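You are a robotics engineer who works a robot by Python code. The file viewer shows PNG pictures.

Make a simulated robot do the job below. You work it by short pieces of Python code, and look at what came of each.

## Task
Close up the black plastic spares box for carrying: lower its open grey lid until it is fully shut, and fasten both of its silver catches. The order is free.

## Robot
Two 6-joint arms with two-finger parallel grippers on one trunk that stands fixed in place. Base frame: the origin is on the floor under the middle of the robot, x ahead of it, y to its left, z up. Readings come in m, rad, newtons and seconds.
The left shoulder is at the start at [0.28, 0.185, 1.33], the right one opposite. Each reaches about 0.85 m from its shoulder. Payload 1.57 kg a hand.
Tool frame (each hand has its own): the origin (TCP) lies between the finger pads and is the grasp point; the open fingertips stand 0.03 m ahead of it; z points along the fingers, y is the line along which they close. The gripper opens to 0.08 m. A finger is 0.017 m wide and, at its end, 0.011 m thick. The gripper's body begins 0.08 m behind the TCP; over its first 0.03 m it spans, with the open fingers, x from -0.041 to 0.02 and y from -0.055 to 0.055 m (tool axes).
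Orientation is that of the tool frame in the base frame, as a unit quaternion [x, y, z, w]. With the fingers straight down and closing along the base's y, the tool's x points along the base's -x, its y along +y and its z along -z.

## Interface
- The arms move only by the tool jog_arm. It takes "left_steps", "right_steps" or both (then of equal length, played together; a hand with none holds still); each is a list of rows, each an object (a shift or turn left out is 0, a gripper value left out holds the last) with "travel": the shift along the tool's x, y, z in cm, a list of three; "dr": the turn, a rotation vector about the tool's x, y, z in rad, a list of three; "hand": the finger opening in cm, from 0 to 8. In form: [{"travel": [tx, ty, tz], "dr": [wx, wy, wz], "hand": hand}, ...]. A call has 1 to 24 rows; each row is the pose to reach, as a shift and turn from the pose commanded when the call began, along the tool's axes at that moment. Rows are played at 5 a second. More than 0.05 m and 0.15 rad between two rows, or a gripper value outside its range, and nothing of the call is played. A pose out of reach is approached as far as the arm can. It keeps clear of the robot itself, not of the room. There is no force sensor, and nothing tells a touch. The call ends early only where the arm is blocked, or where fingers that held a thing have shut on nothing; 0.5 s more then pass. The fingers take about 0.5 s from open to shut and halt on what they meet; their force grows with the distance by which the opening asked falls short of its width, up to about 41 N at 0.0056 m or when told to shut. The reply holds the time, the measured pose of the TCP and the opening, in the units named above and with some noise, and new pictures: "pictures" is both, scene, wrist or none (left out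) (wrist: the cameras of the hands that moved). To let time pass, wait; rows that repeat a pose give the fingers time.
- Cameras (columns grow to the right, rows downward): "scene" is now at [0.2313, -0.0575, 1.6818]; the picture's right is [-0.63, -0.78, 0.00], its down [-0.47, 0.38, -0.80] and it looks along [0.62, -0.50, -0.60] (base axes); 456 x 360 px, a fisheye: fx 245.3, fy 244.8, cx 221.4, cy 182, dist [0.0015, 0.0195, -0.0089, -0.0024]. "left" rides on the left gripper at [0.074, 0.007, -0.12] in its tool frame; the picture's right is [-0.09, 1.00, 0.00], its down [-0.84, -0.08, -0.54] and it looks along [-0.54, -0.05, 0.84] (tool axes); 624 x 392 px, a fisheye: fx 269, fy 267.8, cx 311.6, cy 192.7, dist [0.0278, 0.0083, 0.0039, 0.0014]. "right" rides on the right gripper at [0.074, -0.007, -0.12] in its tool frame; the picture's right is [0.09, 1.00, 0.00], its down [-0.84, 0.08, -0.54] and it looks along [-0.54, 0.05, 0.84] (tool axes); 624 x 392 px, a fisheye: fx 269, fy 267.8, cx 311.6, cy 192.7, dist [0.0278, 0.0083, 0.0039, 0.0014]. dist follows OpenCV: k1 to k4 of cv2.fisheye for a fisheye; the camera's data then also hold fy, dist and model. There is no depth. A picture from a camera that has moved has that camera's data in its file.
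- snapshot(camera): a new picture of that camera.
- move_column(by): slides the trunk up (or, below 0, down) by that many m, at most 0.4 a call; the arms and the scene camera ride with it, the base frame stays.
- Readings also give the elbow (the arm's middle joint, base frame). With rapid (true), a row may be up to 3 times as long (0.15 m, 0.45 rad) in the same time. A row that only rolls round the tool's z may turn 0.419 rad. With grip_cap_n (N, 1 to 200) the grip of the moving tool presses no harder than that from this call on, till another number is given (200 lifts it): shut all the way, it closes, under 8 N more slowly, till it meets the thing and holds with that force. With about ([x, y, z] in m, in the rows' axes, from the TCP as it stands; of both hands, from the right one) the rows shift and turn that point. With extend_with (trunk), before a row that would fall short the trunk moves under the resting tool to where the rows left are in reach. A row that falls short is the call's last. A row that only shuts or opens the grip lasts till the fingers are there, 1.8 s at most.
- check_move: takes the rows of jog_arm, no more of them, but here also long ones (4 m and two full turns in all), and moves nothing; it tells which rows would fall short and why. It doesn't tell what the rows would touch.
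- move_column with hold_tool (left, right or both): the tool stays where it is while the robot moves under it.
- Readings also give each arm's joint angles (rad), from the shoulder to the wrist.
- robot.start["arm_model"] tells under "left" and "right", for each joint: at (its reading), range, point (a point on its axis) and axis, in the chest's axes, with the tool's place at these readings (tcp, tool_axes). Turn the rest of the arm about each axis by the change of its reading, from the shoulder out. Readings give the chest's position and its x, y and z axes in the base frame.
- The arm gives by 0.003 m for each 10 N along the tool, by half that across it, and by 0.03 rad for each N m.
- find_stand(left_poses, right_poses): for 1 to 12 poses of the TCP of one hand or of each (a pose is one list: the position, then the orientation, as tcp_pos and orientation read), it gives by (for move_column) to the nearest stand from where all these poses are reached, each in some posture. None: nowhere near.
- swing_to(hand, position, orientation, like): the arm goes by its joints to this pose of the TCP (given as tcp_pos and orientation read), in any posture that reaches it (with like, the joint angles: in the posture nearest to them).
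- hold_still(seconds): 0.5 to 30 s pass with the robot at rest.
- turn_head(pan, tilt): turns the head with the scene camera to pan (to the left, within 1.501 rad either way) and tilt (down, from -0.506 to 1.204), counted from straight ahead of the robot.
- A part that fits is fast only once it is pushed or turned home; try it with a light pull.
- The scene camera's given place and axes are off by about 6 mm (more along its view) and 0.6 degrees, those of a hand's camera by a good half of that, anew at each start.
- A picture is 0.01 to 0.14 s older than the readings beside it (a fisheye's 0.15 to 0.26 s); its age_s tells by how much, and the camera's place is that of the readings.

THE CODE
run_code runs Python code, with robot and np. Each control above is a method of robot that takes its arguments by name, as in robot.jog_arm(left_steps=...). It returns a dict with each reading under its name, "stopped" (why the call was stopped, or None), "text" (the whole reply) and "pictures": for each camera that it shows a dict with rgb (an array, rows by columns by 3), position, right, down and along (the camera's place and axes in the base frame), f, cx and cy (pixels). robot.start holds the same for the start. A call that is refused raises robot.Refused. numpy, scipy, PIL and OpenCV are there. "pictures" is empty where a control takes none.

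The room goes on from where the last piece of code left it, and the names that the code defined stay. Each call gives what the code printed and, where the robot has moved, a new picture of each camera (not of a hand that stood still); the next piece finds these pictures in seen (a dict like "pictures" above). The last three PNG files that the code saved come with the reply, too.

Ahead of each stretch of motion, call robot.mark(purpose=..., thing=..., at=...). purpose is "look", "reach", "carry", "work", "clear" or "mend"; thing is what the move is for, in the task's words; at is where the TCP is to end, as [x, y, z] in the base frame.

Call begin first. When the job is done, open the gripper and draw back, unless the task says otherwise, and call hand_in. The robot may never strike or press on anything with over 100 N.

Request:
begin()

```text
The code runs in /workdir/runs/start0.
clock: 0.0
left_tcp_pos: [0.5273, 0.0447, 1.4791]
left_orientation: [0.001, 1.0, -0.001, 0.0]
left_opening: 0.0801
left_joint angles: [-0.518, -0.126, 0.0, 1.669, 0.0, 1.599, 0.518]
left_elbow: [0.2769, 0.1873, 1.6606]
right_tcp_pos: [0.4841, -0.344, 1.5254]
right_orientation: [-0.001, 1.0, 0.0, 0.0]
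right_opening: 0.08
right_joint angles: [0.661, -0.169, 0.0, 1.552, 0.0, 1.759, -0.661]
right_elbow: [0.2604, -0.1706, 1.6582]
trunk travel left (down, up): [-0.925, 0.065]
chest position: [0.2792, -0.0004, 1.3299]
chest axes: [[1.0, 0.0, -0.0001], [0.0, 1.0, 0.0], [0.0001, 0.0, 1.0]]
head pan, tilt: [-0.679, 0.649]
at 0 s; pictures: scene, right, left
```

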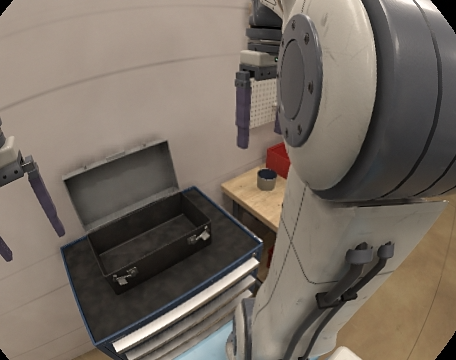

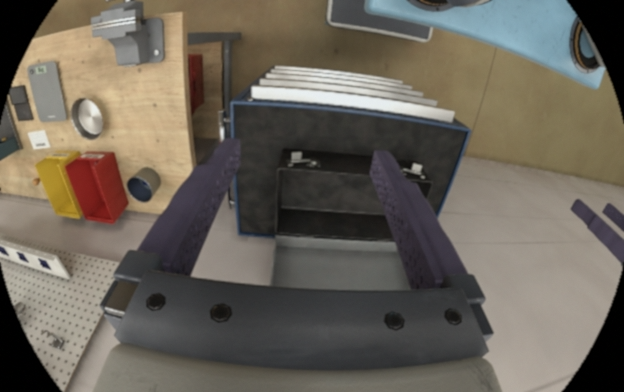

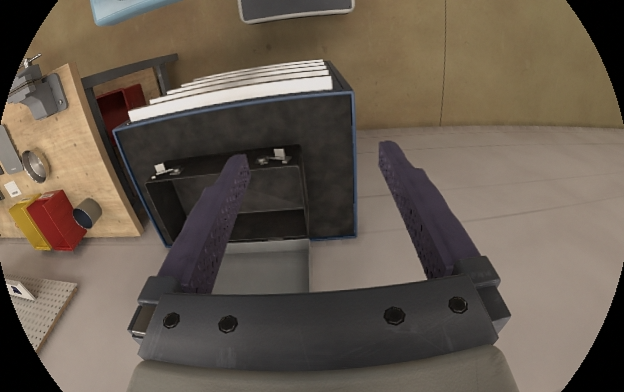

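```python
import cv2, json
from PIL import Image
S=robot.start
print(S.keys())
print(S['text'])
print(json.dumps(S['arm_model'],default=lambda o:np.asarray(o).tolist()))
for k,p in S['pictures'].items():
    print(k,{a:(b if a!='rgb' else b.shape) for a,b in p.items()})
def up(p,name,box=None,s=3):
    im=Image.fromarray(p['rgb'])
    if box: im=im.crop(box)
    im=im.resize((im.width*s,im.height*s),Image.BICUBIC); im.save(name)
P0=S['pictures']
up(P0['scene'],'s.png',(40,120,290,360),5)
up(P0['right'],'r.png',(220,60,480,300),5)
up(P0['left'],'l.png',(110,60,370,300),5)
```

```text
dict_keys(['stopped', 'text', 'clock', 'left_tcp_pos', 'left_orientation', 'left_opening', 'left_joint angles', 'left_elbow', 'right_tcp_pos', 'right_orientation', 'right_opening', 'right_joint angles', 'right_elbow', 'trunk travel left (down, up)', 'chest position', 'chest axes', 'head pan, tilt', 'pictures', 'arm_model'])
clock: 0.0
left_tcp_pos: [0.5273, 0.0447, 1.4791]
left_orientation: [0.001, 1.0, -0.001, 0.0]
left_opening: 0.0801
left_joint angles: [-0.518, -0.126, 0.0, 1.669, 0.0, 1.599, 0.518]
left_elbow: [0.2769, 0.1873, 1.6606]
right_tcp_pos: [0.4841, -0.344, 1.5254]
right_orientation: [-0.001, 1.0, 0.0, 0.0]
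right_opening: 0.08
right_joint angles: [0.661, -0.169, 0.0, 1.552, 0.0, 1.759, -0.661]
right_elbow: [0.2604, -0.1706, 1.6582]
trunk travel left (down, up): [-0.925, 0.065]
chest position: [0.2792, -0.0004, 1.3299]
chest axes: [[1.0, 0.0, -0.0001], [0.0, 1.0, 0.0], [0.0001, 0.0, 1.0]]
head pan, tilt: [-0.679, 0.649]
{"left": {"at": [-0.51836, -0.12619, 0.0, 1.66923, 0.0, 1.59855, 0.51854], "range": [[-1.95477, 1.95477], [-0.31416, 2.70526], [0.0, 0.0], [0.03491, 2.56563], [-2.86234, 2.86234], [-2.00713, 2.00713], [-3.00197, 3.00197]], "point": [[-0.0001, 0.185, -0.0999], [-0.0001, 0.185, 0.0001], [-0.0109, 0.1912, 0.0979], [-0.0054, 0.1881, 0.3306], [0.0747, 0.1424, 0.3686], [0.2467, 0.0442, 0.3742], [0.2467, 0.0442, 0.3042]], "axis": [[-0.0001, 0.0, 1.0], [0.4955, 0.8686, 0.0], [0.0, 0.0, 0.0], [0.4955, 0.8686, 0.0], [-0.8683, 0.4953, -0.0278], [0.4955, 0.8686, 0.0], [-0.0001, 0.0, 1.0]], "slides": [false, false, false, false, false, false, false], "tcp": [0.2467, 0.0442, 0.1492], "tool_axes": [[-1.0, 0.0, -0.0001], [0.0, 1.0, 0.0], [0.0001, 0.0, -1.0]]}, "right": {"at": [0.66235, -0.16877, 0.0, 1.5509, -0.00017, 1.75947, -0.66218], "range": [[-1.95477, 1.95477], [-0.31416, 2.70526], [0.0, 0.0], [0.03491, 2.56563], [-2.86234, 2.86234], [-2.00713, 2.00713], [-3.00197, 3.00197]], "point": [[-0.0001, -0.185, -0.0999], [-0.0001, -0.185, 0.0001], [-0.0132, -0.1748, 0.0973], [-0.0161, -0.1725, 0.33], [0.0509, -0.2247, 0.3824], [0.2044, -0.3444, 0.4196], [0.2044, -0.3444, 0.3496]], "axis": [[0.0001, 0.0, -1.0], [0.615, 0.7886, 0.0], [0.0, 0.0, 0.0], [0.615, 0.7886, 0.0], [0.7745, -0.604, 0.1877], [0.615, 0.7886, -0.0001], [0.0001, -0.0002, -1.0]], "slides": [false, false, false, false, false, false, false], "tcp": [0.2044, -0.3445, 0.1946], "tool_axes": [[-1.0, 0.0001, -0.0001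], [0.0001, 1.0, -0.0002], [0.0001, -0.0002, -1.0]]}}
scene {'position': array([ 0.2313, -0.0575,  1.6818]), 'right': array([-0.6282, -0.7781,  0.    ]), 'down': array([-0.4699,  0.3794, -0.797 ]), 'along': array([ 0.6201, -0.5007, -0.604 ]), 'f': 245.3, 'cx': 221.4, 'cy': 182.0, 'fy': 244.8, 'dist': array([ 0.0015,  0.0195, -0.0089, -0.0024]), 'model': 'fisheye', 'age_s': 0.203, 'rgb': (360, 456, 3)}
right {'position': array([ 0.4113, -0.3502,  1.6446]), 'right': array([-9.170e-02,  9.958e-01, -3.000e-04]), 'down': array([0.837 , 0.0773, 0.5417]), 'along': array([ 0.5395,  0.0494, -0.8406]), 'f': 269.0, 'cx': 311.6, 'cy': 192.7, 'fy': 267.8, 'dist': array([0.0278, 0.0083, 0.0039, 0.0014]), 'model': 'fisheye', 'age_s': 0.195, 'rgb': (392, 624, 3)}
left {'position': array([0.453 , 0.0511, 1.6004]), 'right': array([9.120e-02, 9.959e-01, 7.000e-04]), 'down': array([ 0.837 , -0.0771,  0.5417]), 'along': array([ 0.5395, -0.0488, -0.8406]), 'f': 269.0, 'cx': 311.6, 'cy': 192.7, 'fy': 267.8, 'dist': array([0.0278, 0.0083, 0.0039, 0.0014]), 'model': 'fisheye', 'age_s': 0.183, 'rgb': (392, 624, 3)}
at 0 s; pictures: s.png, r.png, l.png
```

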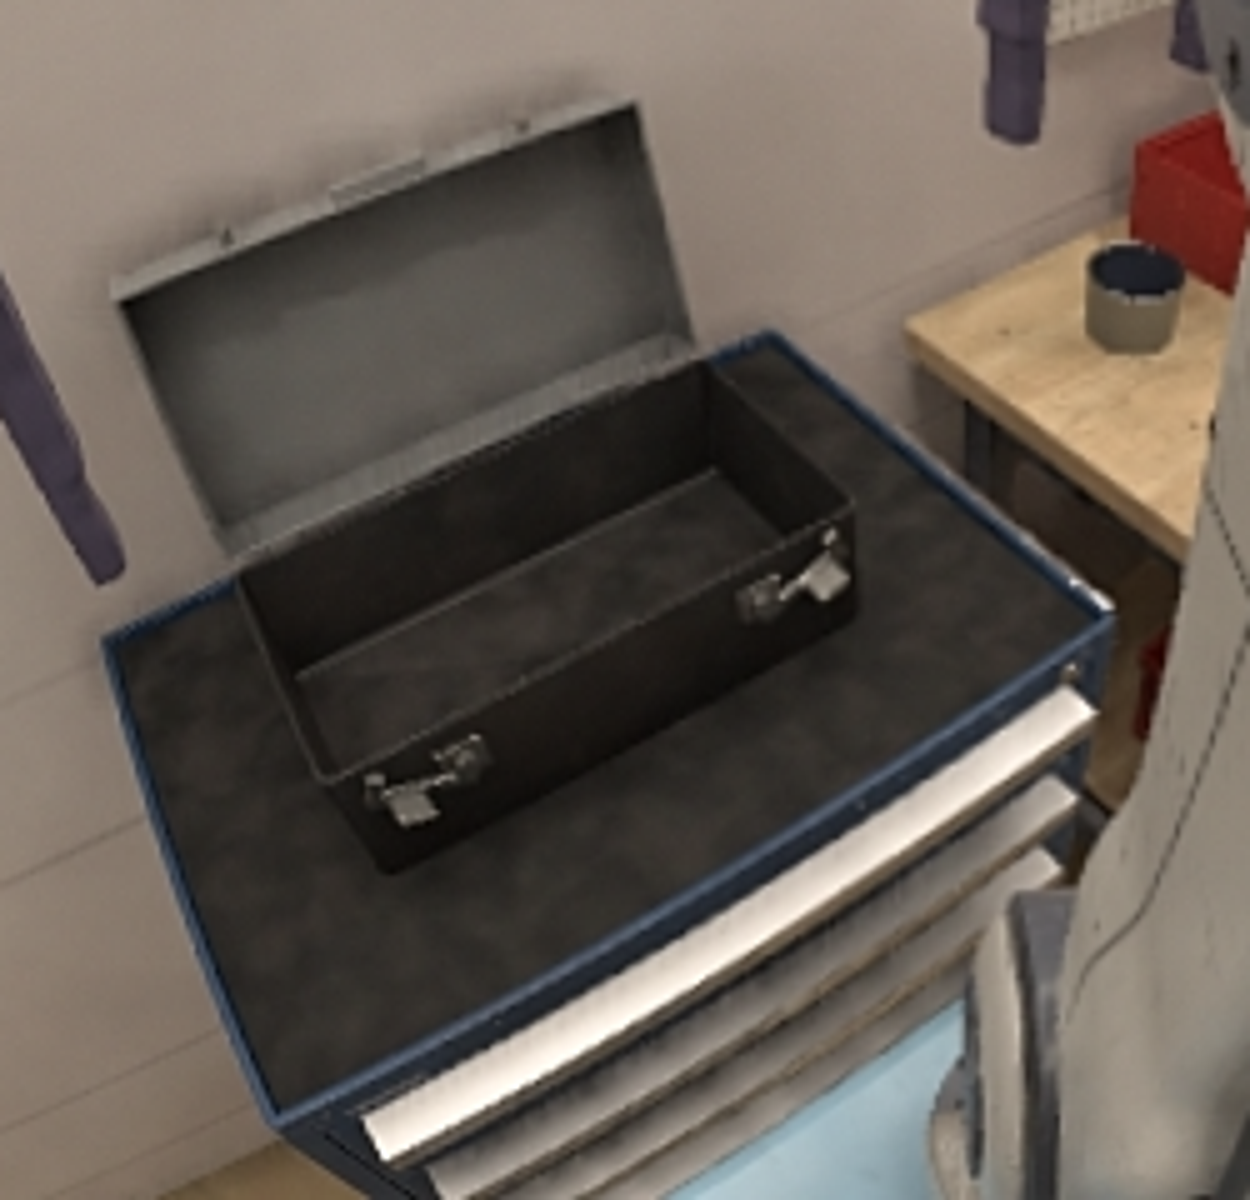

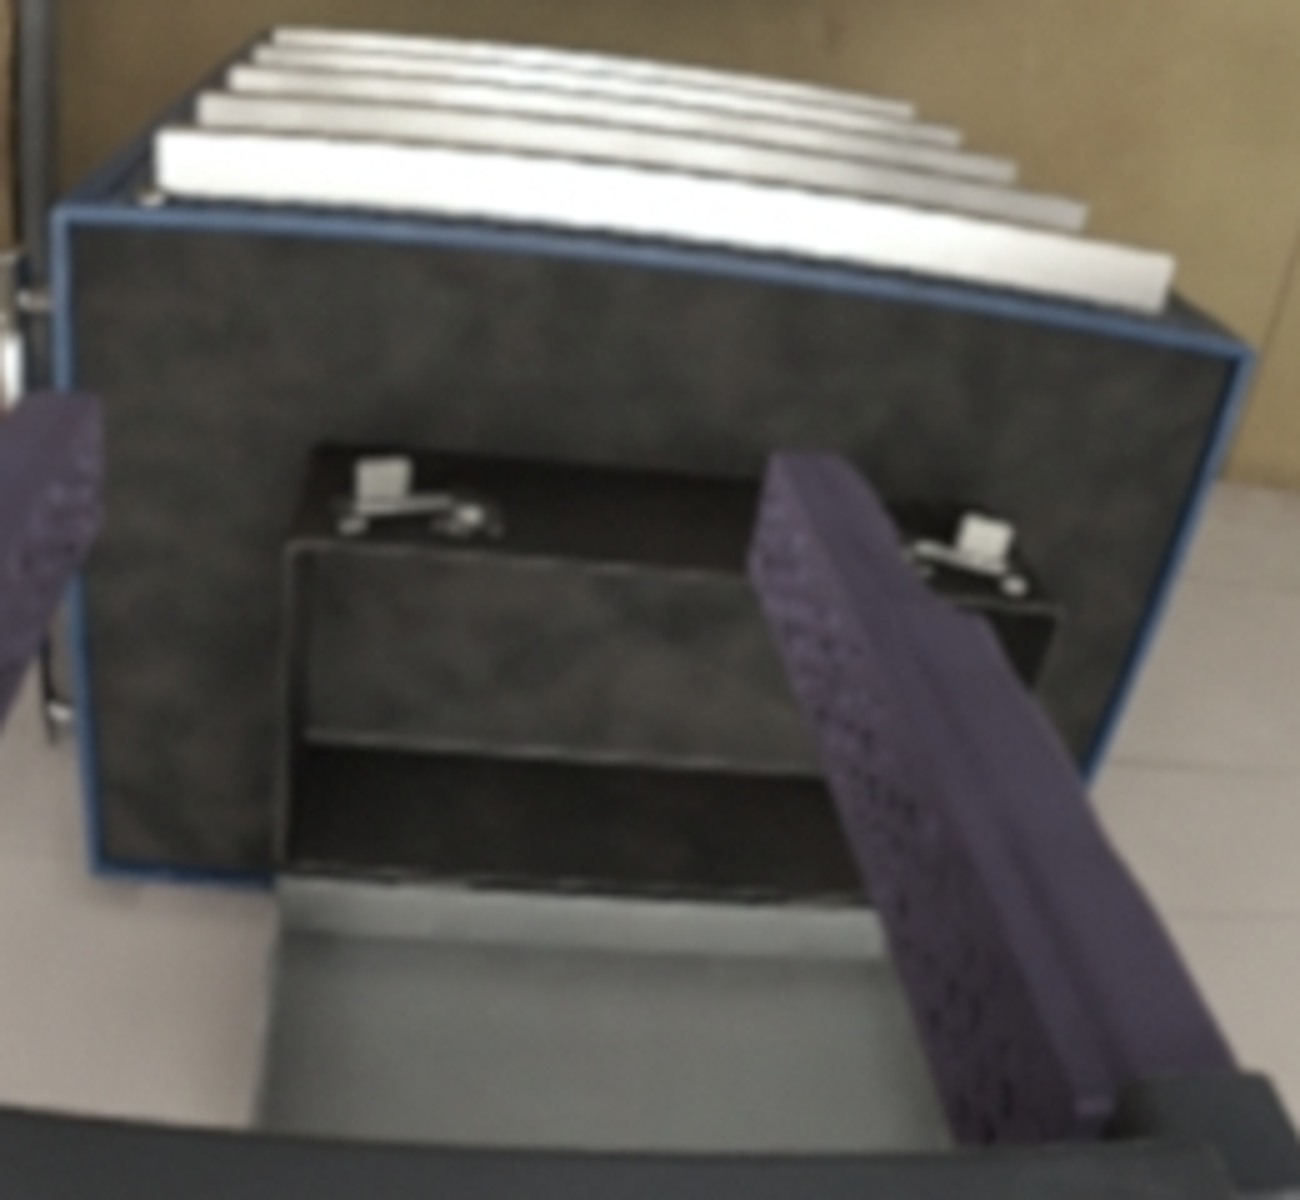

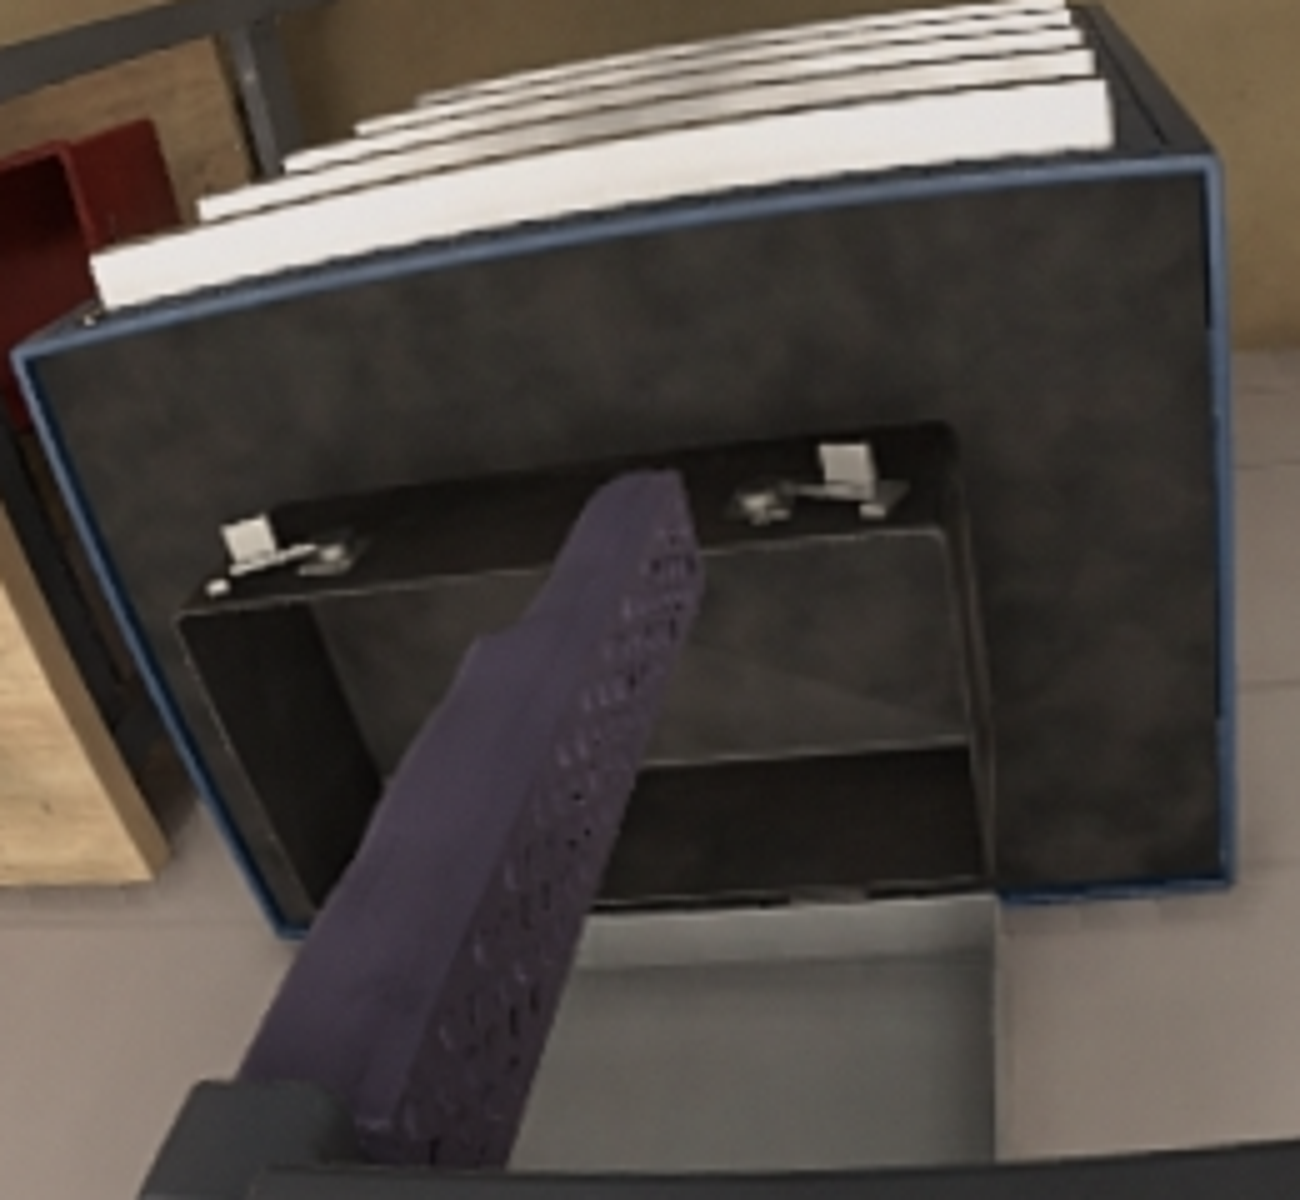

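```python
from scipy.spatial.transform import Rotation as Rot
from scipy.optimize import least_squares
def avg(cam,n=8):
    ps=[robot.snapshot(camera=cam)['pictures'][cam] for _ in range(n)]
    p=dict(ps[-1]); p['rgbf']=np.mean([q['rgb'].astype(float) for q in ps],0); p['rgb']=p['rgbf'].round().astype(np.uint8)
    for k in ['position','right','down','along']:
        p[k]=np.mean([q[k] for q in ps],0)
    return p
def KD(p): return np.array([[p['f'],0,p['cx']],[0,p['fy'],p['cy']],[0,0,1.]]),np.array(p['dist'],float).reshape(4,1)
def RM(p):
    R=np.array([p['right'],p['down'],p['along']],float).T
    u,_,v=np.linalg.svd(R); return u@v
def ray(p,uv):
    K,D=KD(p); n=cv2.fisheye.undistortPoints(np.array([[uv]],float),K,D)[0,0]
    d=RM(p)@np.array([n[0],n[1],1]); return np.array(p['position'],float),d/np.linalg.norm(d)
def proj(p,X):
    X=np.atleast_2d(X).astype(float); c=(X-p['position'])@RM(p)
    r=np.hypot(c[:,0],c[:,1]); th=np.arctan2(r,c[:,2]); k=p['dist']
    td=th*(1+k[0]*th**2+k[1]*th**4+k[2]*th**6+k[3]*th**8)
    s=td/np.maximum(r,1e-9)
    return np.c_[p['f']*c[:,0]*s+p['cx'],p['fy']*c[:,1]*s+p['cy']]
def tri(obs):
    A=np.zeros((3,3));b=np.zeros(3)
    for p,uv in obs:
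        o,d=ray(p,uv); M=np.eye(3)-np.outer(d,d); A+=M;b+=M@o
    X=np.linalg.solve(A,b)
    return X,[np.round(proj(p,X)[0]-uv,1).tolist() for p,uv in obs]
def onplane(p,uv,n,c):
    o,d=ray(p,uv); n=np.array(n,float); return o+d*(c-n@o)/(n@d)
def up(p,name,box=None,s=3,g=1.0,pts=None):
    a=p.get('rgbf',p['rgb']).astype(np.float32)
    if box is None: box=(0,0,a.shape[1],a.shape[0])
    a=a[box[1]:box[3],box[0]:box[2]]
    a=cv2.resize(a,None,fx=s,fy=s,interpolation=cv2.INTER_CUBIC)
    a=(255*(np.clip(a,0,255)/255)**g).astype(np.uint8).copy()
    if pts is not None:
        for u,v in proj(p,pts):
            cv2.circle(a,(int((u-box[0]+.5)*s),int((v-box[1]+.5)*s)),2,(255,0,0),-1)
    if name: Image.fromarray(a).save(name)
    return a
def px(box,s,x,y): return np.array([box[0]+x/s-.5,box[1]+y/s-.5])
A0={c:avg(c) for c in ['scene','left','right']}
bs=(40,120);br=(220,60);bl=(110,60)
s_=lambda x,y:(A0['scene'],px(bs,5,x,y)); r_=lambda x,y:(A0['right'],px(br,5,x,y)); l_=lambda x,y:(A0['left'],px(bl,5,x,y))
pts={'FL top':[s_(325,782),r_(1060,608),l_(943,530)],
'FR top':[s_(853,500),r_(292,543),l_(180,614)],
'BL top':[s_(235,567),l_(993,890)],
'BR top':[s_(705,360),r_(280,872)],
'tabL':[s_(412,805),r_(986,538),l_(846,464)],
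'tabR':[s_(826,578),r_(384,478),l_(249,539)],
'pivL':[s_(467,762),l_(760,502)],
'pivR':[s_(762,600),r_(468,514),l_(332,553)],
'cabFL':[s_(275,1120),r_(1250,350),l_(1217,160)],
'cabFR':[s_(1112,615),r_(58,212),l_(14,352)],
'cabBL':[s_(105,640),l_(1233,882)],
'cabBR':[s_(768,333),r_(95,872),l_(280,935)],
'FLbot':[s_(388,875),l_(955,425)],
'FRbot':[s_(855,620),r_(318,447)],
}
for k,o in pts.items():
    X,e=tri(o); print(k,X.round(4),e)
a=up(A0['scene'],None,(100,255,150,295),14,0.7); b=up(A0['scene'],None,(175,215,225,255),14,0.7)
Image.fromarray(np.hstack([a,b])).save('s.png')
a=up(A0['left'],None,(140,150,190,190),14,0.7); b=up(A0['left'],None,(250,135,300,175),14,0.7)
Image.fromarray(np.hstack([a,b])).save('l.png')
up(A0['scene'],'r.png',(55,130,185,200),10,0.9);
```

```text
FL top [ 0.7196 -0.0018  1.0655] [[0.6, -0.1], [0.2, 0.8], [0.6, -0.8]]
FR top [ 0.7208 -0.4038  1.0665] [[0.4, -0.6], [0.2, 0.8], [0.5, -1.1]]
BL top [ 0.9429 -0.0018  1.0582] [[0.1, -0.5], [0.4, -0.6]]
BR top [ 0.94   -0.4095  1.0518] [[-0.9, -0.8], [-0.4, -1.6]]
tabL [ 0.695  -0.0439  1.0386] [[0.7, -0.6], [0.2, 0.4], [1.0, -0.7]]
tabR [ 0.6951 -0.3614  1.0391] [[0.7, -1.0], [0.4, 0.9], [1.0, -1.6]]
pivL [ 0.7122 -0.0884  1.0314] [[0.3, -1.1], [1.1, -1.2]]
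pivR [ 0.7122 -0.3183  1.0329] [[0.5, -1.4], [0.2, 0.1], [1.2, -1.5]]
cabFL [0.5898 0.14   0.952 ] [[1.1, 0.3], [0.5, 0.4], [0.5, 0.4]]
cabFR [ 0.5892 -0.5468  0.9547] [[0.5, -1.3], [0.3, 0.3], [1.0, -1.4]]
cabBL [1.055  0.1432 0.9467] [[-0.0, 0.0], [-0.0, 0.0]]
cabBR [ 1.0581 -0.5497  0.9445] [[0.6, -1.6], [0.5, -0.1], [1.2, -1.4]]
FLbot [ 7.191e-01 -9.000e-04  9.466e-01] [[0.2, -0.4], [0.4, -0.3]]
FRbot [ 0.732  -0.4055  0.9164] [[-0.2, -0.1], [-0.1, -0.3]]
at 0 s; pictures: s.png, l.png, r.png
```

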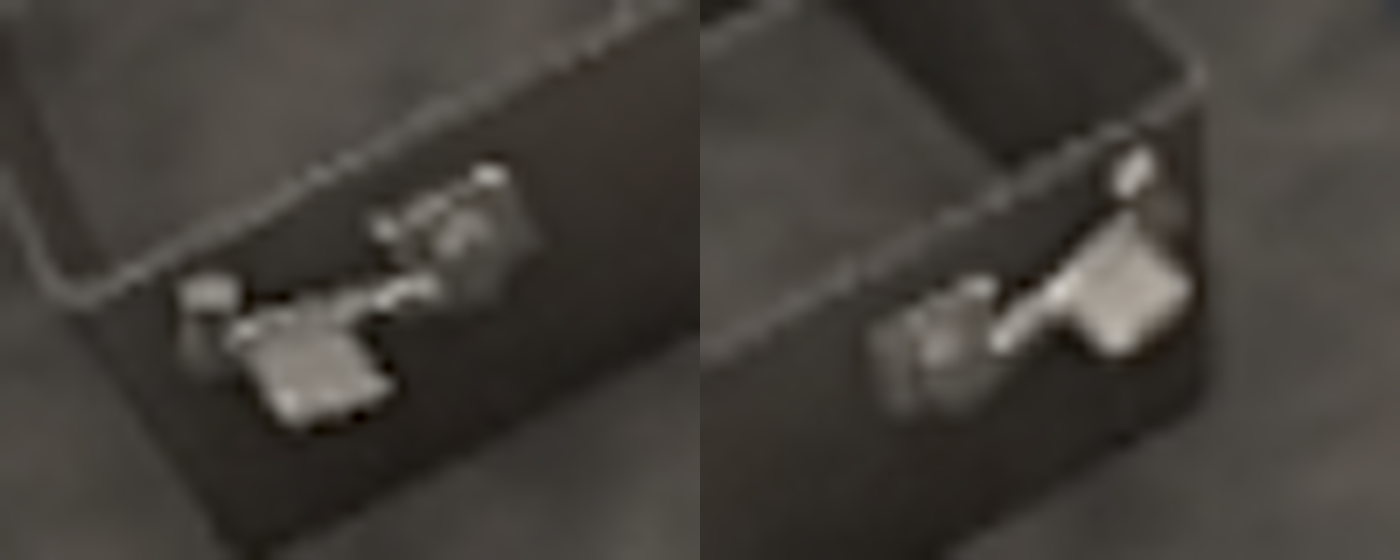

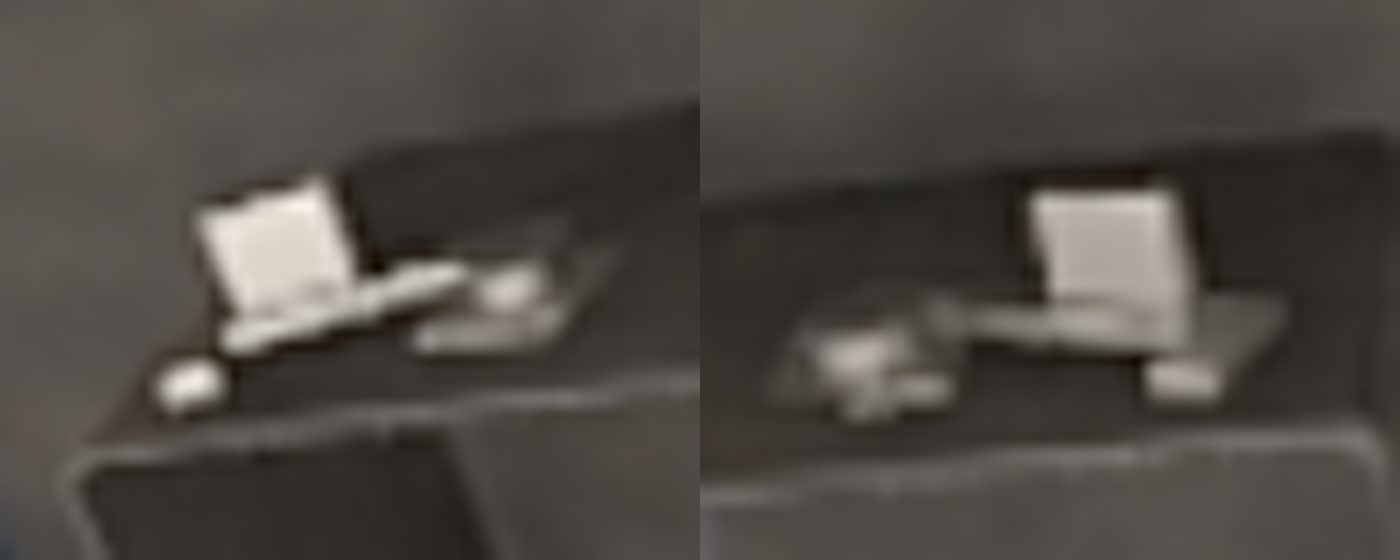

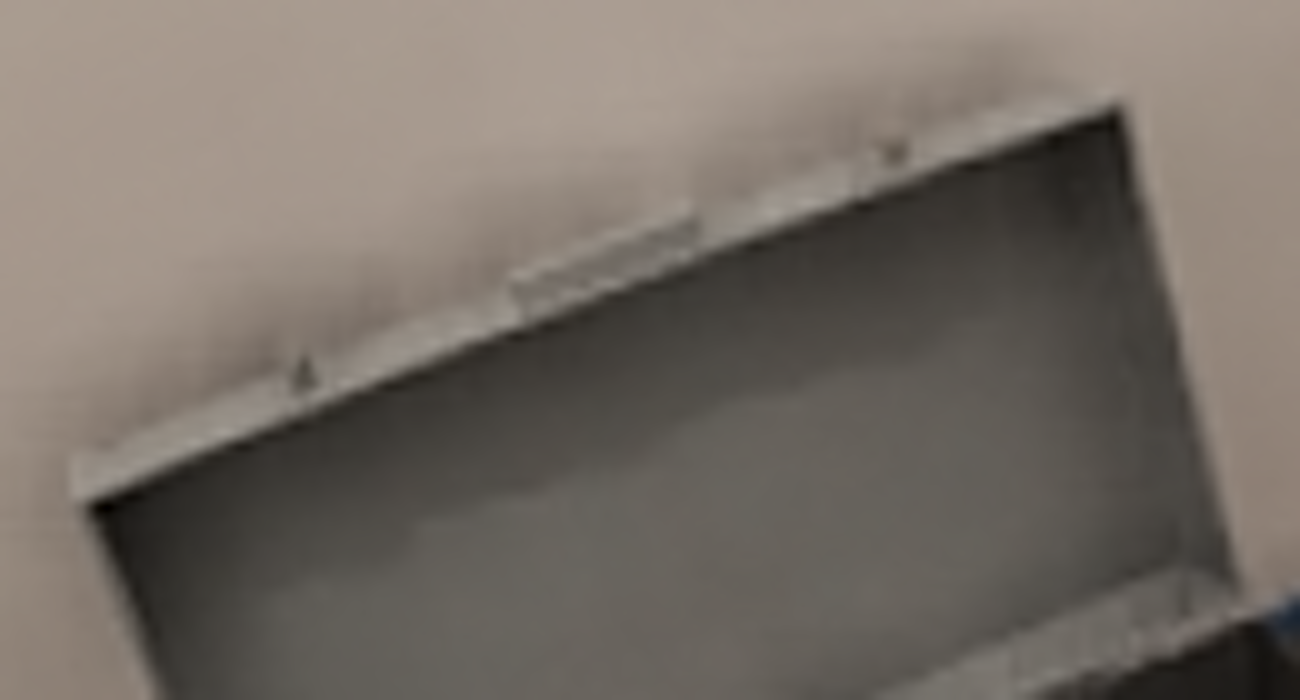

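```python
def corr(p,v):
    q=dict(p); R=RM(p); R2=R@Rot.from_rotvec(v[3:6]).as_matrix()
    q['position']=p['position']+R@v[:3]; q['right'],q['down'],q['along']=R2.T; return q
names=['scene','left','right']
def model(m):
    xf,yc,W,D,zt,yaw,cx0,cx1,cy0,cy1,cz,cyaw,tx,ty,tz,px_,py,pz=m
    R=Rot.from_euler('z',yaw).as_matrix(); B=lambda a,b,c:np.array([xf,yc,0])+R@np.array([a,b,c])
    Rc=Rot.from_euler('z',cyaw).as_matrix(); C=lambda a,b:Rc@np.array([a,b,cz])
    return {'FL top':B(0,W/2,zt),'FR top':B(0,-W/2,zt),'BL top':B(D,W/2,zt),'BR top':B(D,-W/2,zt),'tabL':B(tx,ty,tz),'tabR':B(tx,-ty,tz),'pivL':B(px_,py,pz),'pivR':B(px_,-py,pz),
     'cabFL':C(cx0,cy1),'cabFR':C(cx0,cy0),'cabBL':C(cx1,cy1),'cabBR':C(cx1,cy0)}
def res(v):
    cams={id(A0[n]):corr(A0[n],v[6*i:6*i+6]) for i,n in enumerate(names)}
    M=model(v[18:]); r=[]
    for k,X in M.items():
        for p,uv in pts[k]: r+=list((proj(cams[id(p)],X)[0]-uv)/0.5)
    r+=list(v[0:3]/0.004)+list(v[3:6]/0.007)+list(v[6:9]/0.002)+list(v[9:12]/0.004)+list(v[12:15]/0.002)+list(v[15:18]/0.004)
    return r
v0=np.r_[np.zeros(18),.72,-.203,.402,.22,1.065,0,.59,1.056,-.548,.14,.95,0,-.025,.159,1.039,-.008,.115,1.032]
f=least_squares(res,v0); v=f.x
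print(f.cost,v[:18].round(4).reshape(3,6)); print(v[18:].round(4)); print(np.sqrt(np.diag(np.linalg.inv(f.jac.T@f.jac)))[18:].round(4))
C0={n:corr(A0[n],v[6*i:6*i+6]) for i,n in enumerate(names)}
xf,yc,W,D,zt=v[18:23]
b=(55,130)
for nm,uv,y in [('lid rim L',px(b,10,80,505),yc+W/2),('lid top L',px(b,10,72,458),yc+W/2),('lid rim R',px(b,10,1125,100),yc-W/2),('lid top R',px(b,10,1075,85),yc-W/2),('pinL',px(b,10,303,385),yc+.115),('pinR',px(b,10,895,160),yc-.115)]:
    X=onplane(C0['scene'],uv,[0,1,0],y); d=X-[xf+D,y,zt]; print(nm,X.round(4),np.linalg.norm(d).round(4),np.degrees(np.arctan2(d[2],-d[0])).round(1))
up(A0['scene'],'s.png',None,3);up(A0['left'],'l.png',None,2);up(A0['right'],'r.png',None,2);
```

```text
20.433530325236166 [[ 0.0014 -0.0002 -0.0025  0.0085 -0.0017 -0.0048]
 [-0.0004 -0.001   0.0008  0.0005 -0.0015  0.0046]
 [ 0.0003  0.0013 -0.0001 -0.0006  0.0055  0.0011]]
[ 7.1540e-01 -2.0170e-01  3.9740e-01  2.0980e-01  1.0755e+00  1.0000e-04
  5.8600e-01  1.0389e+00 -5.4210e-01  1.3480e-01  9.6510e-01  2.6000e-03
 -2.4700e-02  1.5670e-01  1.0489e+00 -8.3000e-03  1.1330e-01  1.0437e+00]
[0.0038 0.0021 0.0039 0.0026 0.0061 0.0033 0.0031 0.0081 0.0055 0.0041
 0.0081 0.003  0.0014 0.0016 0.0063 0.0015 0.0012 0.0064]
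lid rim L [ 0.9587 -0.0031  1.2911] 0.2182 98.8
lid top L [ 1.0078 -0.0031  1.2825] 0.2228 111.7
lid rim R [ 0.9754 -0.4004  1.2846] 0.215 103.5
lid top R [ 1.0196 -0.4004  1.2743] 0.2201 115.4
pinL [ 0.9767 -0.0867  1.2911] 0.2217 103.4
pinR [ 1.0005 -0.3167  1.2791] 0.2171 110.3
at 0 s; pictures: s.png, l.png, r.png
```

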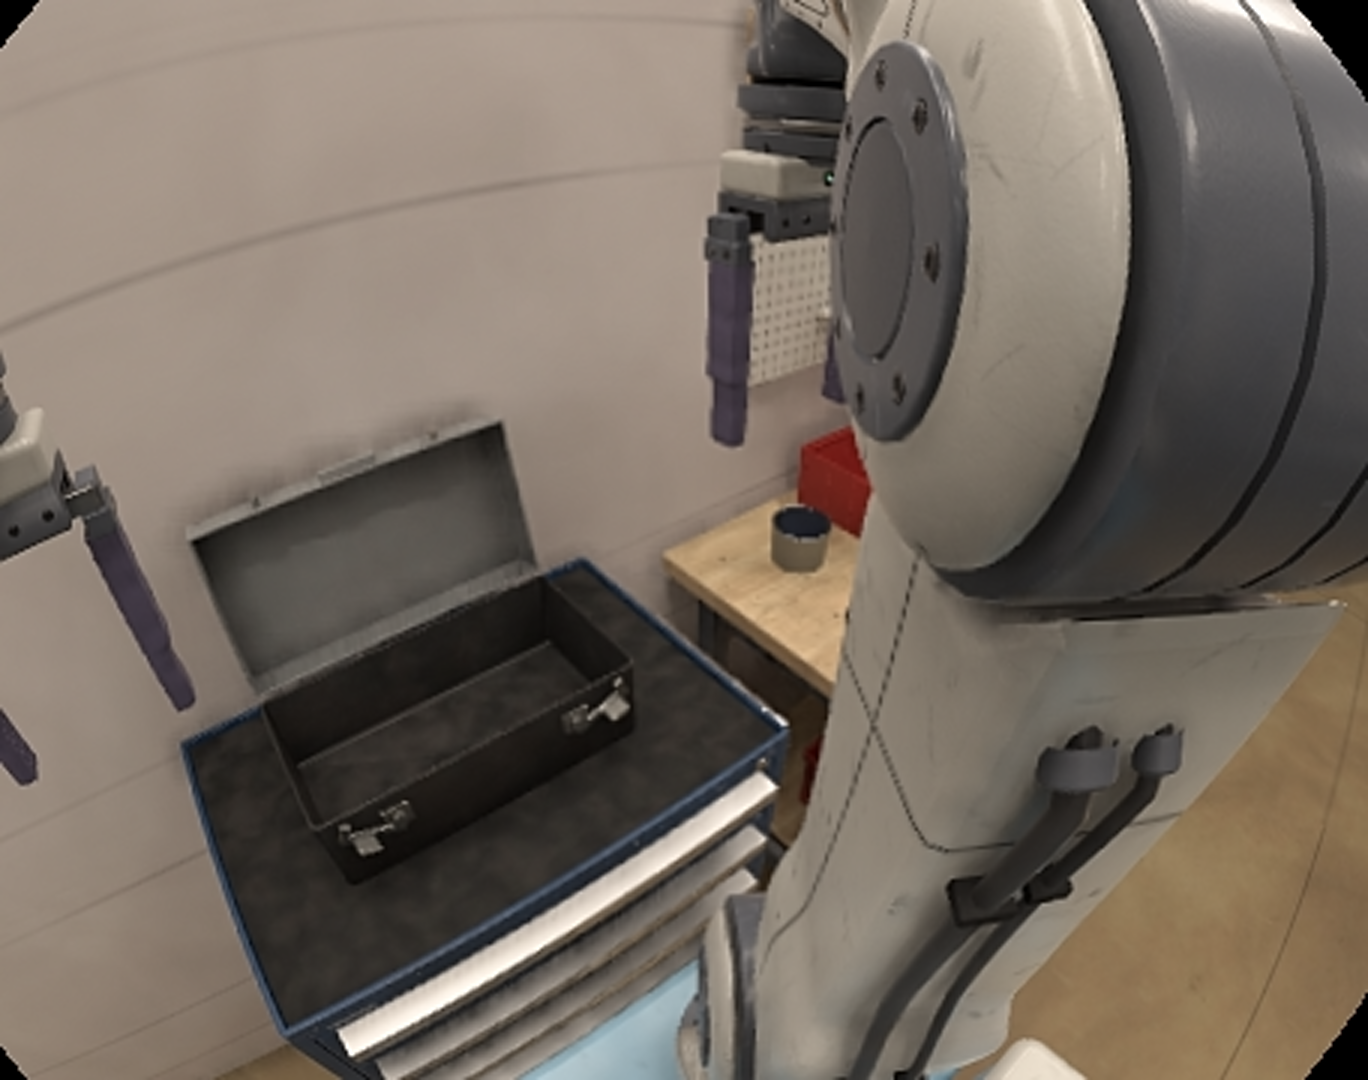

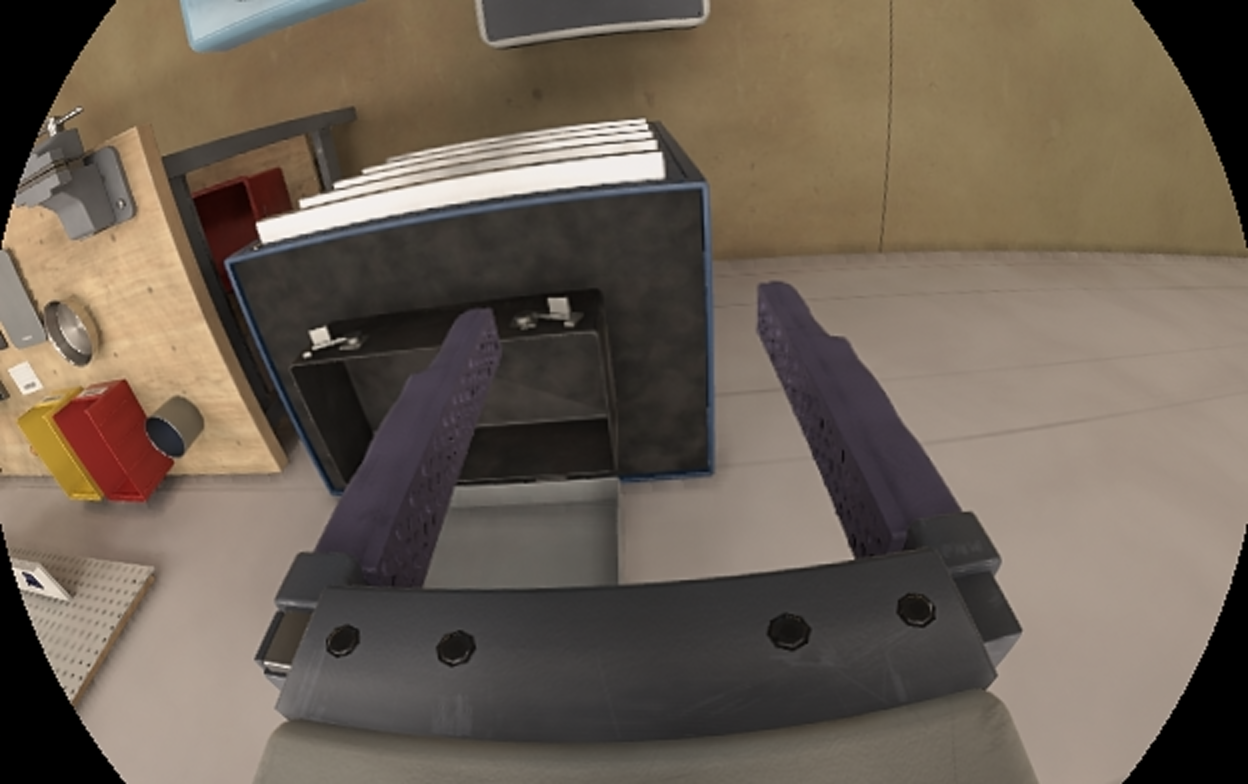

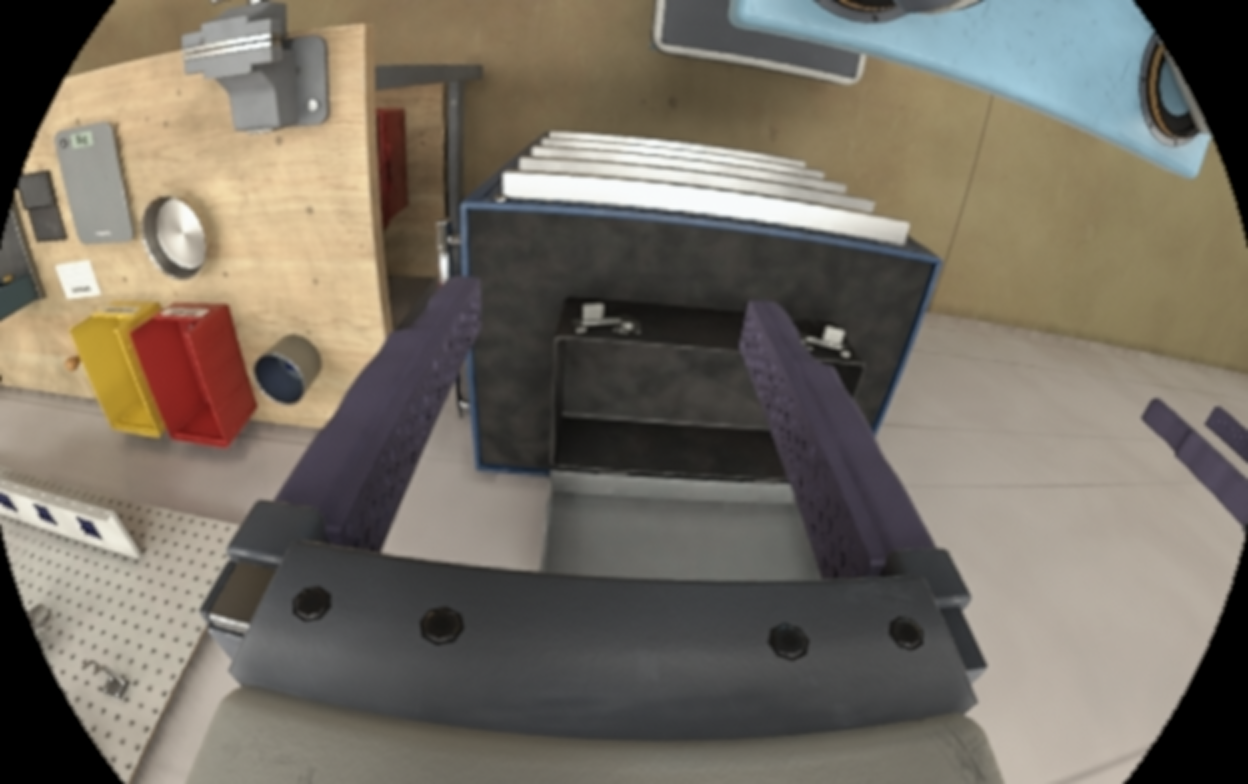

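```python
b=(55,130)
lidobs={'rimL':[(A0['scene'],px(b,10,80,505))],'rimR':[(A0['scene'],px(b,10,1125,100))],'topL':[(A0['scene'],px(b,10,72,458))]}
def res2(v):
    r=res(v[:36]); cams={id(A0[n]):corr(A0[n],v[6*i:6*i+6]) for i,n in enumerate(names)}
    xf,yc,W,D,zt,yaw=v[18:24]; a,h,e=v[36:39]
    R=Rot.from_euler('z',yaw).as_matrix(); u=np.array([-np.cos(a),0,np.sin(a)]); n=np.array([np.sin(a),0,np.cos(a)])
    L=lambda rr,y,hh:np.array([xf,yc,zt])+R@(np.array([D+e,y,0])+(rr+e)*u+hh*n)
    for k,X in {'rimL':L(D,W/2,0),'rimR':L(D,-W/2,0),'topL':L(D,W/2,h)}.items():
        for p,uv in lidobs[k]: r+=list((proj(cams[id(p)],X)[0]-uv)/0.5)
    r.append((e-0.002)/0.002)
    return r
f=least_squares(res2,np.r_[v[:36],1.8,.04,0.002]); v=f.x
print(f.cost,v[18:].round(4),np.degrees(v[36]))
C0={n:corr(A0[n],v[6*i:6*i+6]) for i,n in enumerate(names)}
xf,yc,W,D,zt=v[18:23]; a=v[36]; H=np.array([xf+D+v[38],yc,zt]); u=np.array([-np.cos(a),0,np.sin(a)]); n=np.array([np.sin(a),0,np.cos(a)])
for hh in [0,0.005,0.01]:
  for xy in [(510,283),(693,207),(520,318),(703,243)]:
    X=onplane(C0['scene'],px(b,10,*xy),n,n@H+hh); print(hh,X.round(4),round((X-H)@u,4),round(X[1]-yc,4))
# wall foot
for xy in [(800,256),(1000,250),(1200,255)]: print('wall',onplane(C0['left'],px((0,0),2,*xy),[0,0,1],0).round(3))
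for xy in [(950,314),(1200,345)]: print('wall',onplane(C0['right'],px((0,0),2,*xy),[0,0,1],0).round(3))
AM=S['arm_model']; chest=np.array(S['chest position'])
def fk(h,q,full=False):
    m=AM[h]; R=np.eye(3); t=np.zeros(3); P=[]
    for i in range(7):
        ax=np.array(m['axis'][i]); p=np.array(m['point'][i]); P.append(R@p+t+chest)
        if np.linalg.norm(ax)<.5: continue
        Ri=Rot.from_rotvec(ax/np.linalg.norm(ax)*(q[i]-m['at'][i])).as_matrix()
        t=t+R@(p-Ri@p); R=R@Ri
    X=R@np.array(m['tcp'])+t+chest; Rt=R@np.array(m['tool_axes']).T
    return (X,Rt,P) if full else (X,Rt)
def ik(h,X,Rt,q0):
    m=AM[h]; idx=[0,1,3,4,5,6]; rg=np.array(m['range'])[idx]
    def r(z):
        q=np.zeros(7);q[idx]=z; x,R=fk(h,q); return np.r_[x-X,0.2*Rot.from_matrix(R.T@Rt).as_rotvec()]
    s=least_squares(r,np.clip(np.array(q0)[idx],rg[:,0]+1e-4,rg[:,1]-1e-4),bounds=(rg[:,0],rg[:,1])); q=np.zeros(7);q[idx]=s.x
    return q,np.linalg.norm(s.fun)
def ori(pitch,yaw=0,roll=0):
    p=np.radians(pitch); R=np.array([[-np.sin(p),0,-np.cos(p)],[0,1,0],[np.cos(p),0,-np.sin(p)]]).T
    return Rot.from_euler('z',yaw,degrees=True).as_matrix()@R@Rot.from_euler('z',roll,degrees=True).as_matrix()
lip=H+u*(D+0.008)
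for pch in [35,40,45,50,55,60,65]:
    R=ori(pch); q,e=ik('right',lip-0.025*R[:,2],R,[0,1,0,.8,0,.8,0]); print(pch,q.round(2),round(e,4))
A0b=avg('scene',24)
aa=A0b['rgbf'][140:172,95:135].astype(np.float32); aa=cv2.resize(aa,None,fx=28,fy=28,interpolation=cv2.INTER_CUBIC)
Image.fromarray(np.clip((aa-90)*3,0,255).astype(np.uint8)).save('s.png')
```

```text
21.120415860790324 [ 7.1560e-01 -2.0170e-01  3.9780e-01  2.1030e-01  1.0751e+00  3.0000e-04
  5.8620e-01  1.0395e+00 -5.4210e-01  1.3530e-01  9.6460e-01  2.4000e-03
 -2.4700e-02  1.5670e-01  1.0486e+00 -8.3000e-03  1.1340e-01  1.0433e+00
  1.7863e+00  5.5900e-02  2.9000e-03] 102.34749397211277
0 [ 0.9775 -0.165   1.2978] 0.2279 0.0367
0 [ 0.978  -0.2337  1.3002] 0.2304 -0.032
0 [ 0.9748 -0.1646  1.2854] 0.2153 0.037
0 [ 0.9752 -0.2337  1.2872] 0.2171 -0.032
0.005 [ 0.9821 -0.1656  1.2954] 0.2266 0.036
0.005 [ 0.9826 -0.2348  1.2978] 0.229 -0.0331
0.005 [ 0.9794 -0.1653  1.283 ] 0.2139 0.0364
0.005 [ 0.9798 -0.2347  1.2847] 0.2157 -0.0331
0.01 [ 0.9867 -0.1663  1.293 ] 0.2253 0.0354
0.01 [ 0.9872 -0.2359  1.2954] 0.2277 -0.0342
0.01 [ 0.9839 -0.166   1.2805] 0.2125 0.0357
0.01 [ 0.9843 -0.2358  1.2823] 0.2143 -0.0341
wall [1.036 0.563 0.   ]
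wall [1.03  1.344 0.   ]
wall [1.028 2.594 0.   ]
wall [1.033 0.95  0.   ]
wall [0.935 2.748 0.   ]
35 [ 0.03  0.67  0.    1.5   1.12  0.03 -1.14] 0.0
40 [ 0.03  0.68  0.    1.41  0.14  0.18 -0.16] 0.0
45 [ 0.03  0.71  0.    1.3   0.06  0.35 -0.08] 0.0
50 [ 0.03  0.75  0.    1.17  0.04  0.52 -0.06] 0.0
55 [ 0.03  0.81  0.    1.01  0.03  0.71 -0.04] 0.0
60 [ 0.03  0.89  0.    0.81  0.02  0.91 -0.04] 0.0
65 [ 0.03  1.04  0.    0.48  0.01  1.18 -0.03] 0.0
at 0 s; pictures: s.png
```

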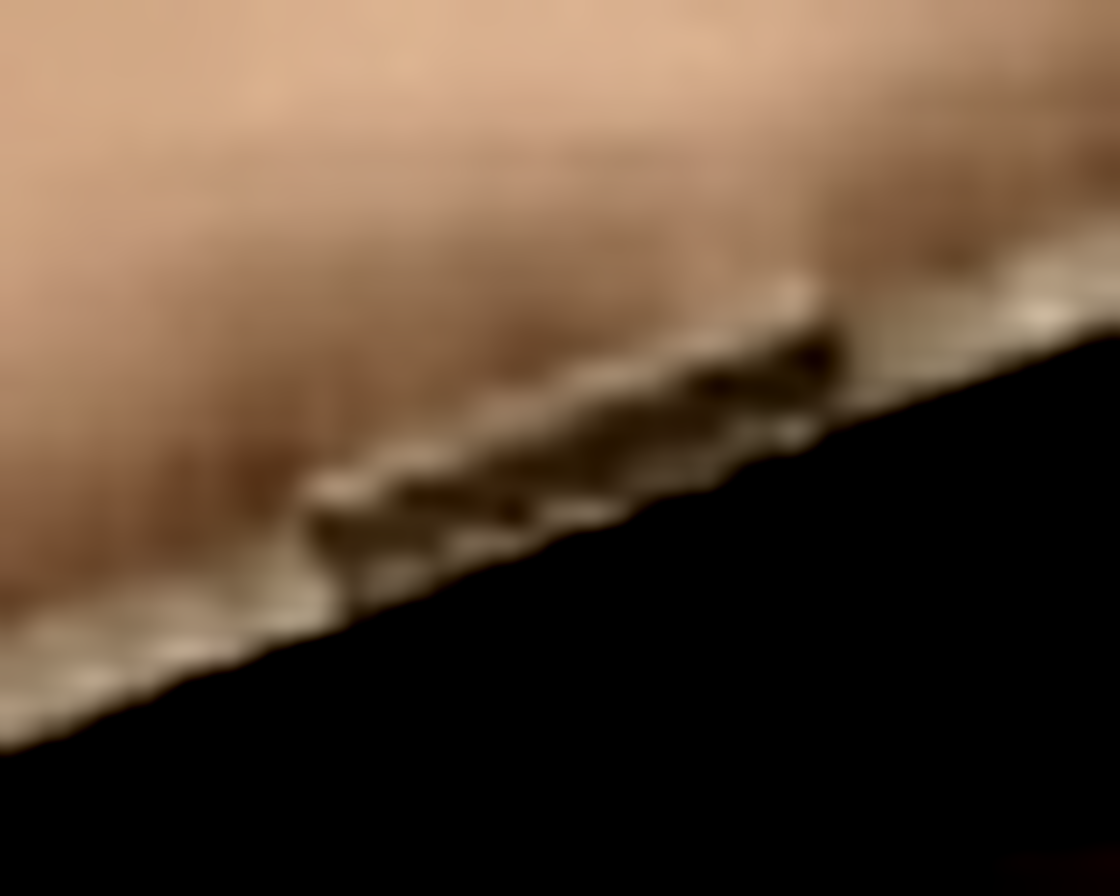

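```python
from scipy.spatial.transform import Slerp
CMD={h:fk(h,S[h+'_joint angles']) for h in ['left','right']}
print(CMD['right'])
OPEN={'left':8.,'right':8.}
def mkrows(h,poses):
    X0,R0=CMD[h]; rows=[]
    for X,R,g in poses:
        rows.append({'travel':(100*R0.T@(X-X0)).tolist(),'dr':Rot.from_matrix(R0.T@R).as_rotvec().tolist(),'hand':float(g)})
    return rows
def meas(r,h): return np.array(r[h+'_tcp_pos']),Rot.from_quat(r[h+'_orientation']).as_matrix()
def play(h,poses,**kw):
    r=robot.jog_arm(**{h+'_steps':mkrows(h,poses)},**kw)
    X,R=meas(r,h); CMD[h]=(poses[-1][0],poses[-1][1]); OPEN[h]=poses[-1][2]
    print('stopped',r['stopped'],'t',r['clock'],'pos',X,'err mm',(1000*(X-CMD[h][0])).round(1),'rot',Rot.from_matrix(CMD[h][1].T@R).as_rotvec().round(3),'open',r[h+'_opening'],'q',r[h+'_joint angles'],'chest',r['chest position'])
    if r['stopped']: print(r['text'])
    return r
def ease(t): return t*t*(3-2*t)
def seg(A,B,n,g0,g1,e=ease):
    sl=Slerp([0,1],Rot.from_matrix([A[1],B[1]])); out=[]
    for i in range(1,n+1):
        s=e(i/n); out.append((A[0]+s*(B[0]-A[0]),sl(s).as_matrix(),g0+(g1-g0)*s))
    return out
def tip2tcp(T,R): return np.array(T,float)-0.03*R[:,2]
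def lidpt(a,r,h,y=-0.185):
    return np.array([H[0],y,H[2]])+r*np.array([-np.cos(a),0,np.sin(a)])+h*np.array([np.sin(a),0,np.cos(a)])
RL=D+v[38]
q=np.array([0,.9,0,.8,0,.9,1.57])
for ad,pch in [(102,58),(90,58),(75,57),(60,52),(45,44),(30,33),(15,21),(0,10)]:
    R=ori(pch,0,90); q,e=ik('right',tip2tcp(lidpt(np.radians(ad),RL+.002,.012),R),R,q); print(ad,pch,q.round(2),round(e,4))
for y,z,ro in [(-.358,1.049,90),(-.31,1.088,0),(-.045,1.049,-90),(-.09,1.088,0),(-.045,1.049,90),(-.09,1.088,90)]:
    R=ori(5,0,ro); q,e=ik('right',tip2tcp([.70,y,z],R),R,q); print(y,z,ro,q.round(2),round(e,4))
R=ori(58,0,90); PRE=(tip2tcp(lidpt(a,RL,.012),R)-0.055*R[:,2],R); print(PRE[0])
P=seg(CMD['right'],PRE,20,8,3.0)
print(robot.check_move(right_steps=mkrows('right',P))['text'])
P2=[(PRE[0],PRE[1],3)]+[(tip2tcp(lidpt(np.radians(ad),RL+.002,.012),ori(pch,0,90)),ori(pch,0,90),2) for ad,pch in [(102,58),(90,58),(75,57),(60,52),(45,44),(30,33),(15,21),(0,10)]]
P2+=[(tip2tcp([.70,y,z],ori(5,0,ro)),ori(5,0,ro),2) for y,z,ro in [(-.358,1.049,90),(-.31,1.088,0),(-.045,1.049,-90),(-.09,1.088,0)]]
print(robot.check_move(right_steps=mkrows('right',P2))['text'])
```

```text
(array([ 0.48376864, -0.34454002,  1.52425205]), array([[-9.99999998e-01, -1.01848110e-04, -1.12962784e-04],
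       [-1.01848148e-04,  1.00000000e+00,  1.77386918e-04],
       [ 1.12964717e-04,  1.77388423e-04, -1.00000000e+00]]))
102 58 [-0.    0.89  0.    0.84 -0.    0.86  1.57] 0.0
90 58 [-0.    0.7   0.    1.18 -0.    0.71  1.57] 0.0
75 57 [-0.    0.51  0.    1.53 -0.    0.53  1.57] 0.0
60 52 [-0.    0.36  0.    1.9  -0.    0.22  1.57] 0.0
45 44 [-0.    0.3   0.    2.25  0.   -0.21  1.57] 0.0
30 33 [-0.    0.44  0.    2.53  0.   -0.82  1.57] 0.0
15 21 [-0.    0.88  0.    2.57  0.   -1.51  1.57] 0.0185
0 10 [-0.    1.28  0.    2.48  0.   -2.01  1.57] 0.0019
-0.358 1.049 90 [ 0.8   1.4   0.    2.17 -0.82 -1.78  1.26] 0.0
-0.31 1.088 0 [ 0.64  1.32  0.    2.36 -0.68 -1.91 -0.33] 0.0
-0.045 1.049 -90 [-0.7   1.43  0.    2.23  0.74 -1.87 -1.23] 0.0
-0.09 1.088 0 [-0.52  1.34  0.    2.4   0.58 -2.    0.31] 0.0
-0.045 1.049 90 [-0.7   1.43  0.    2.23  0.74 -1.87  1.91] 0.0
-0.09 1.088 90 [-0.52  1.34  0.    2.4   0.58 -2.    1.89] 0.0
[ 0.94101316 -0.185       1.35287564]
every row is in reach
right hand would fall short: row 8, 9, 10, 11, 12, 13 (row 8: joint 3 at its end (1 is at the shoulder); short by 0.052 m and 0.192 rad; another posture of the arm reaches the last pose; with extend_with the robot looks for a place from which the rows are in reach)
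at 0 s; pictures: scene
```

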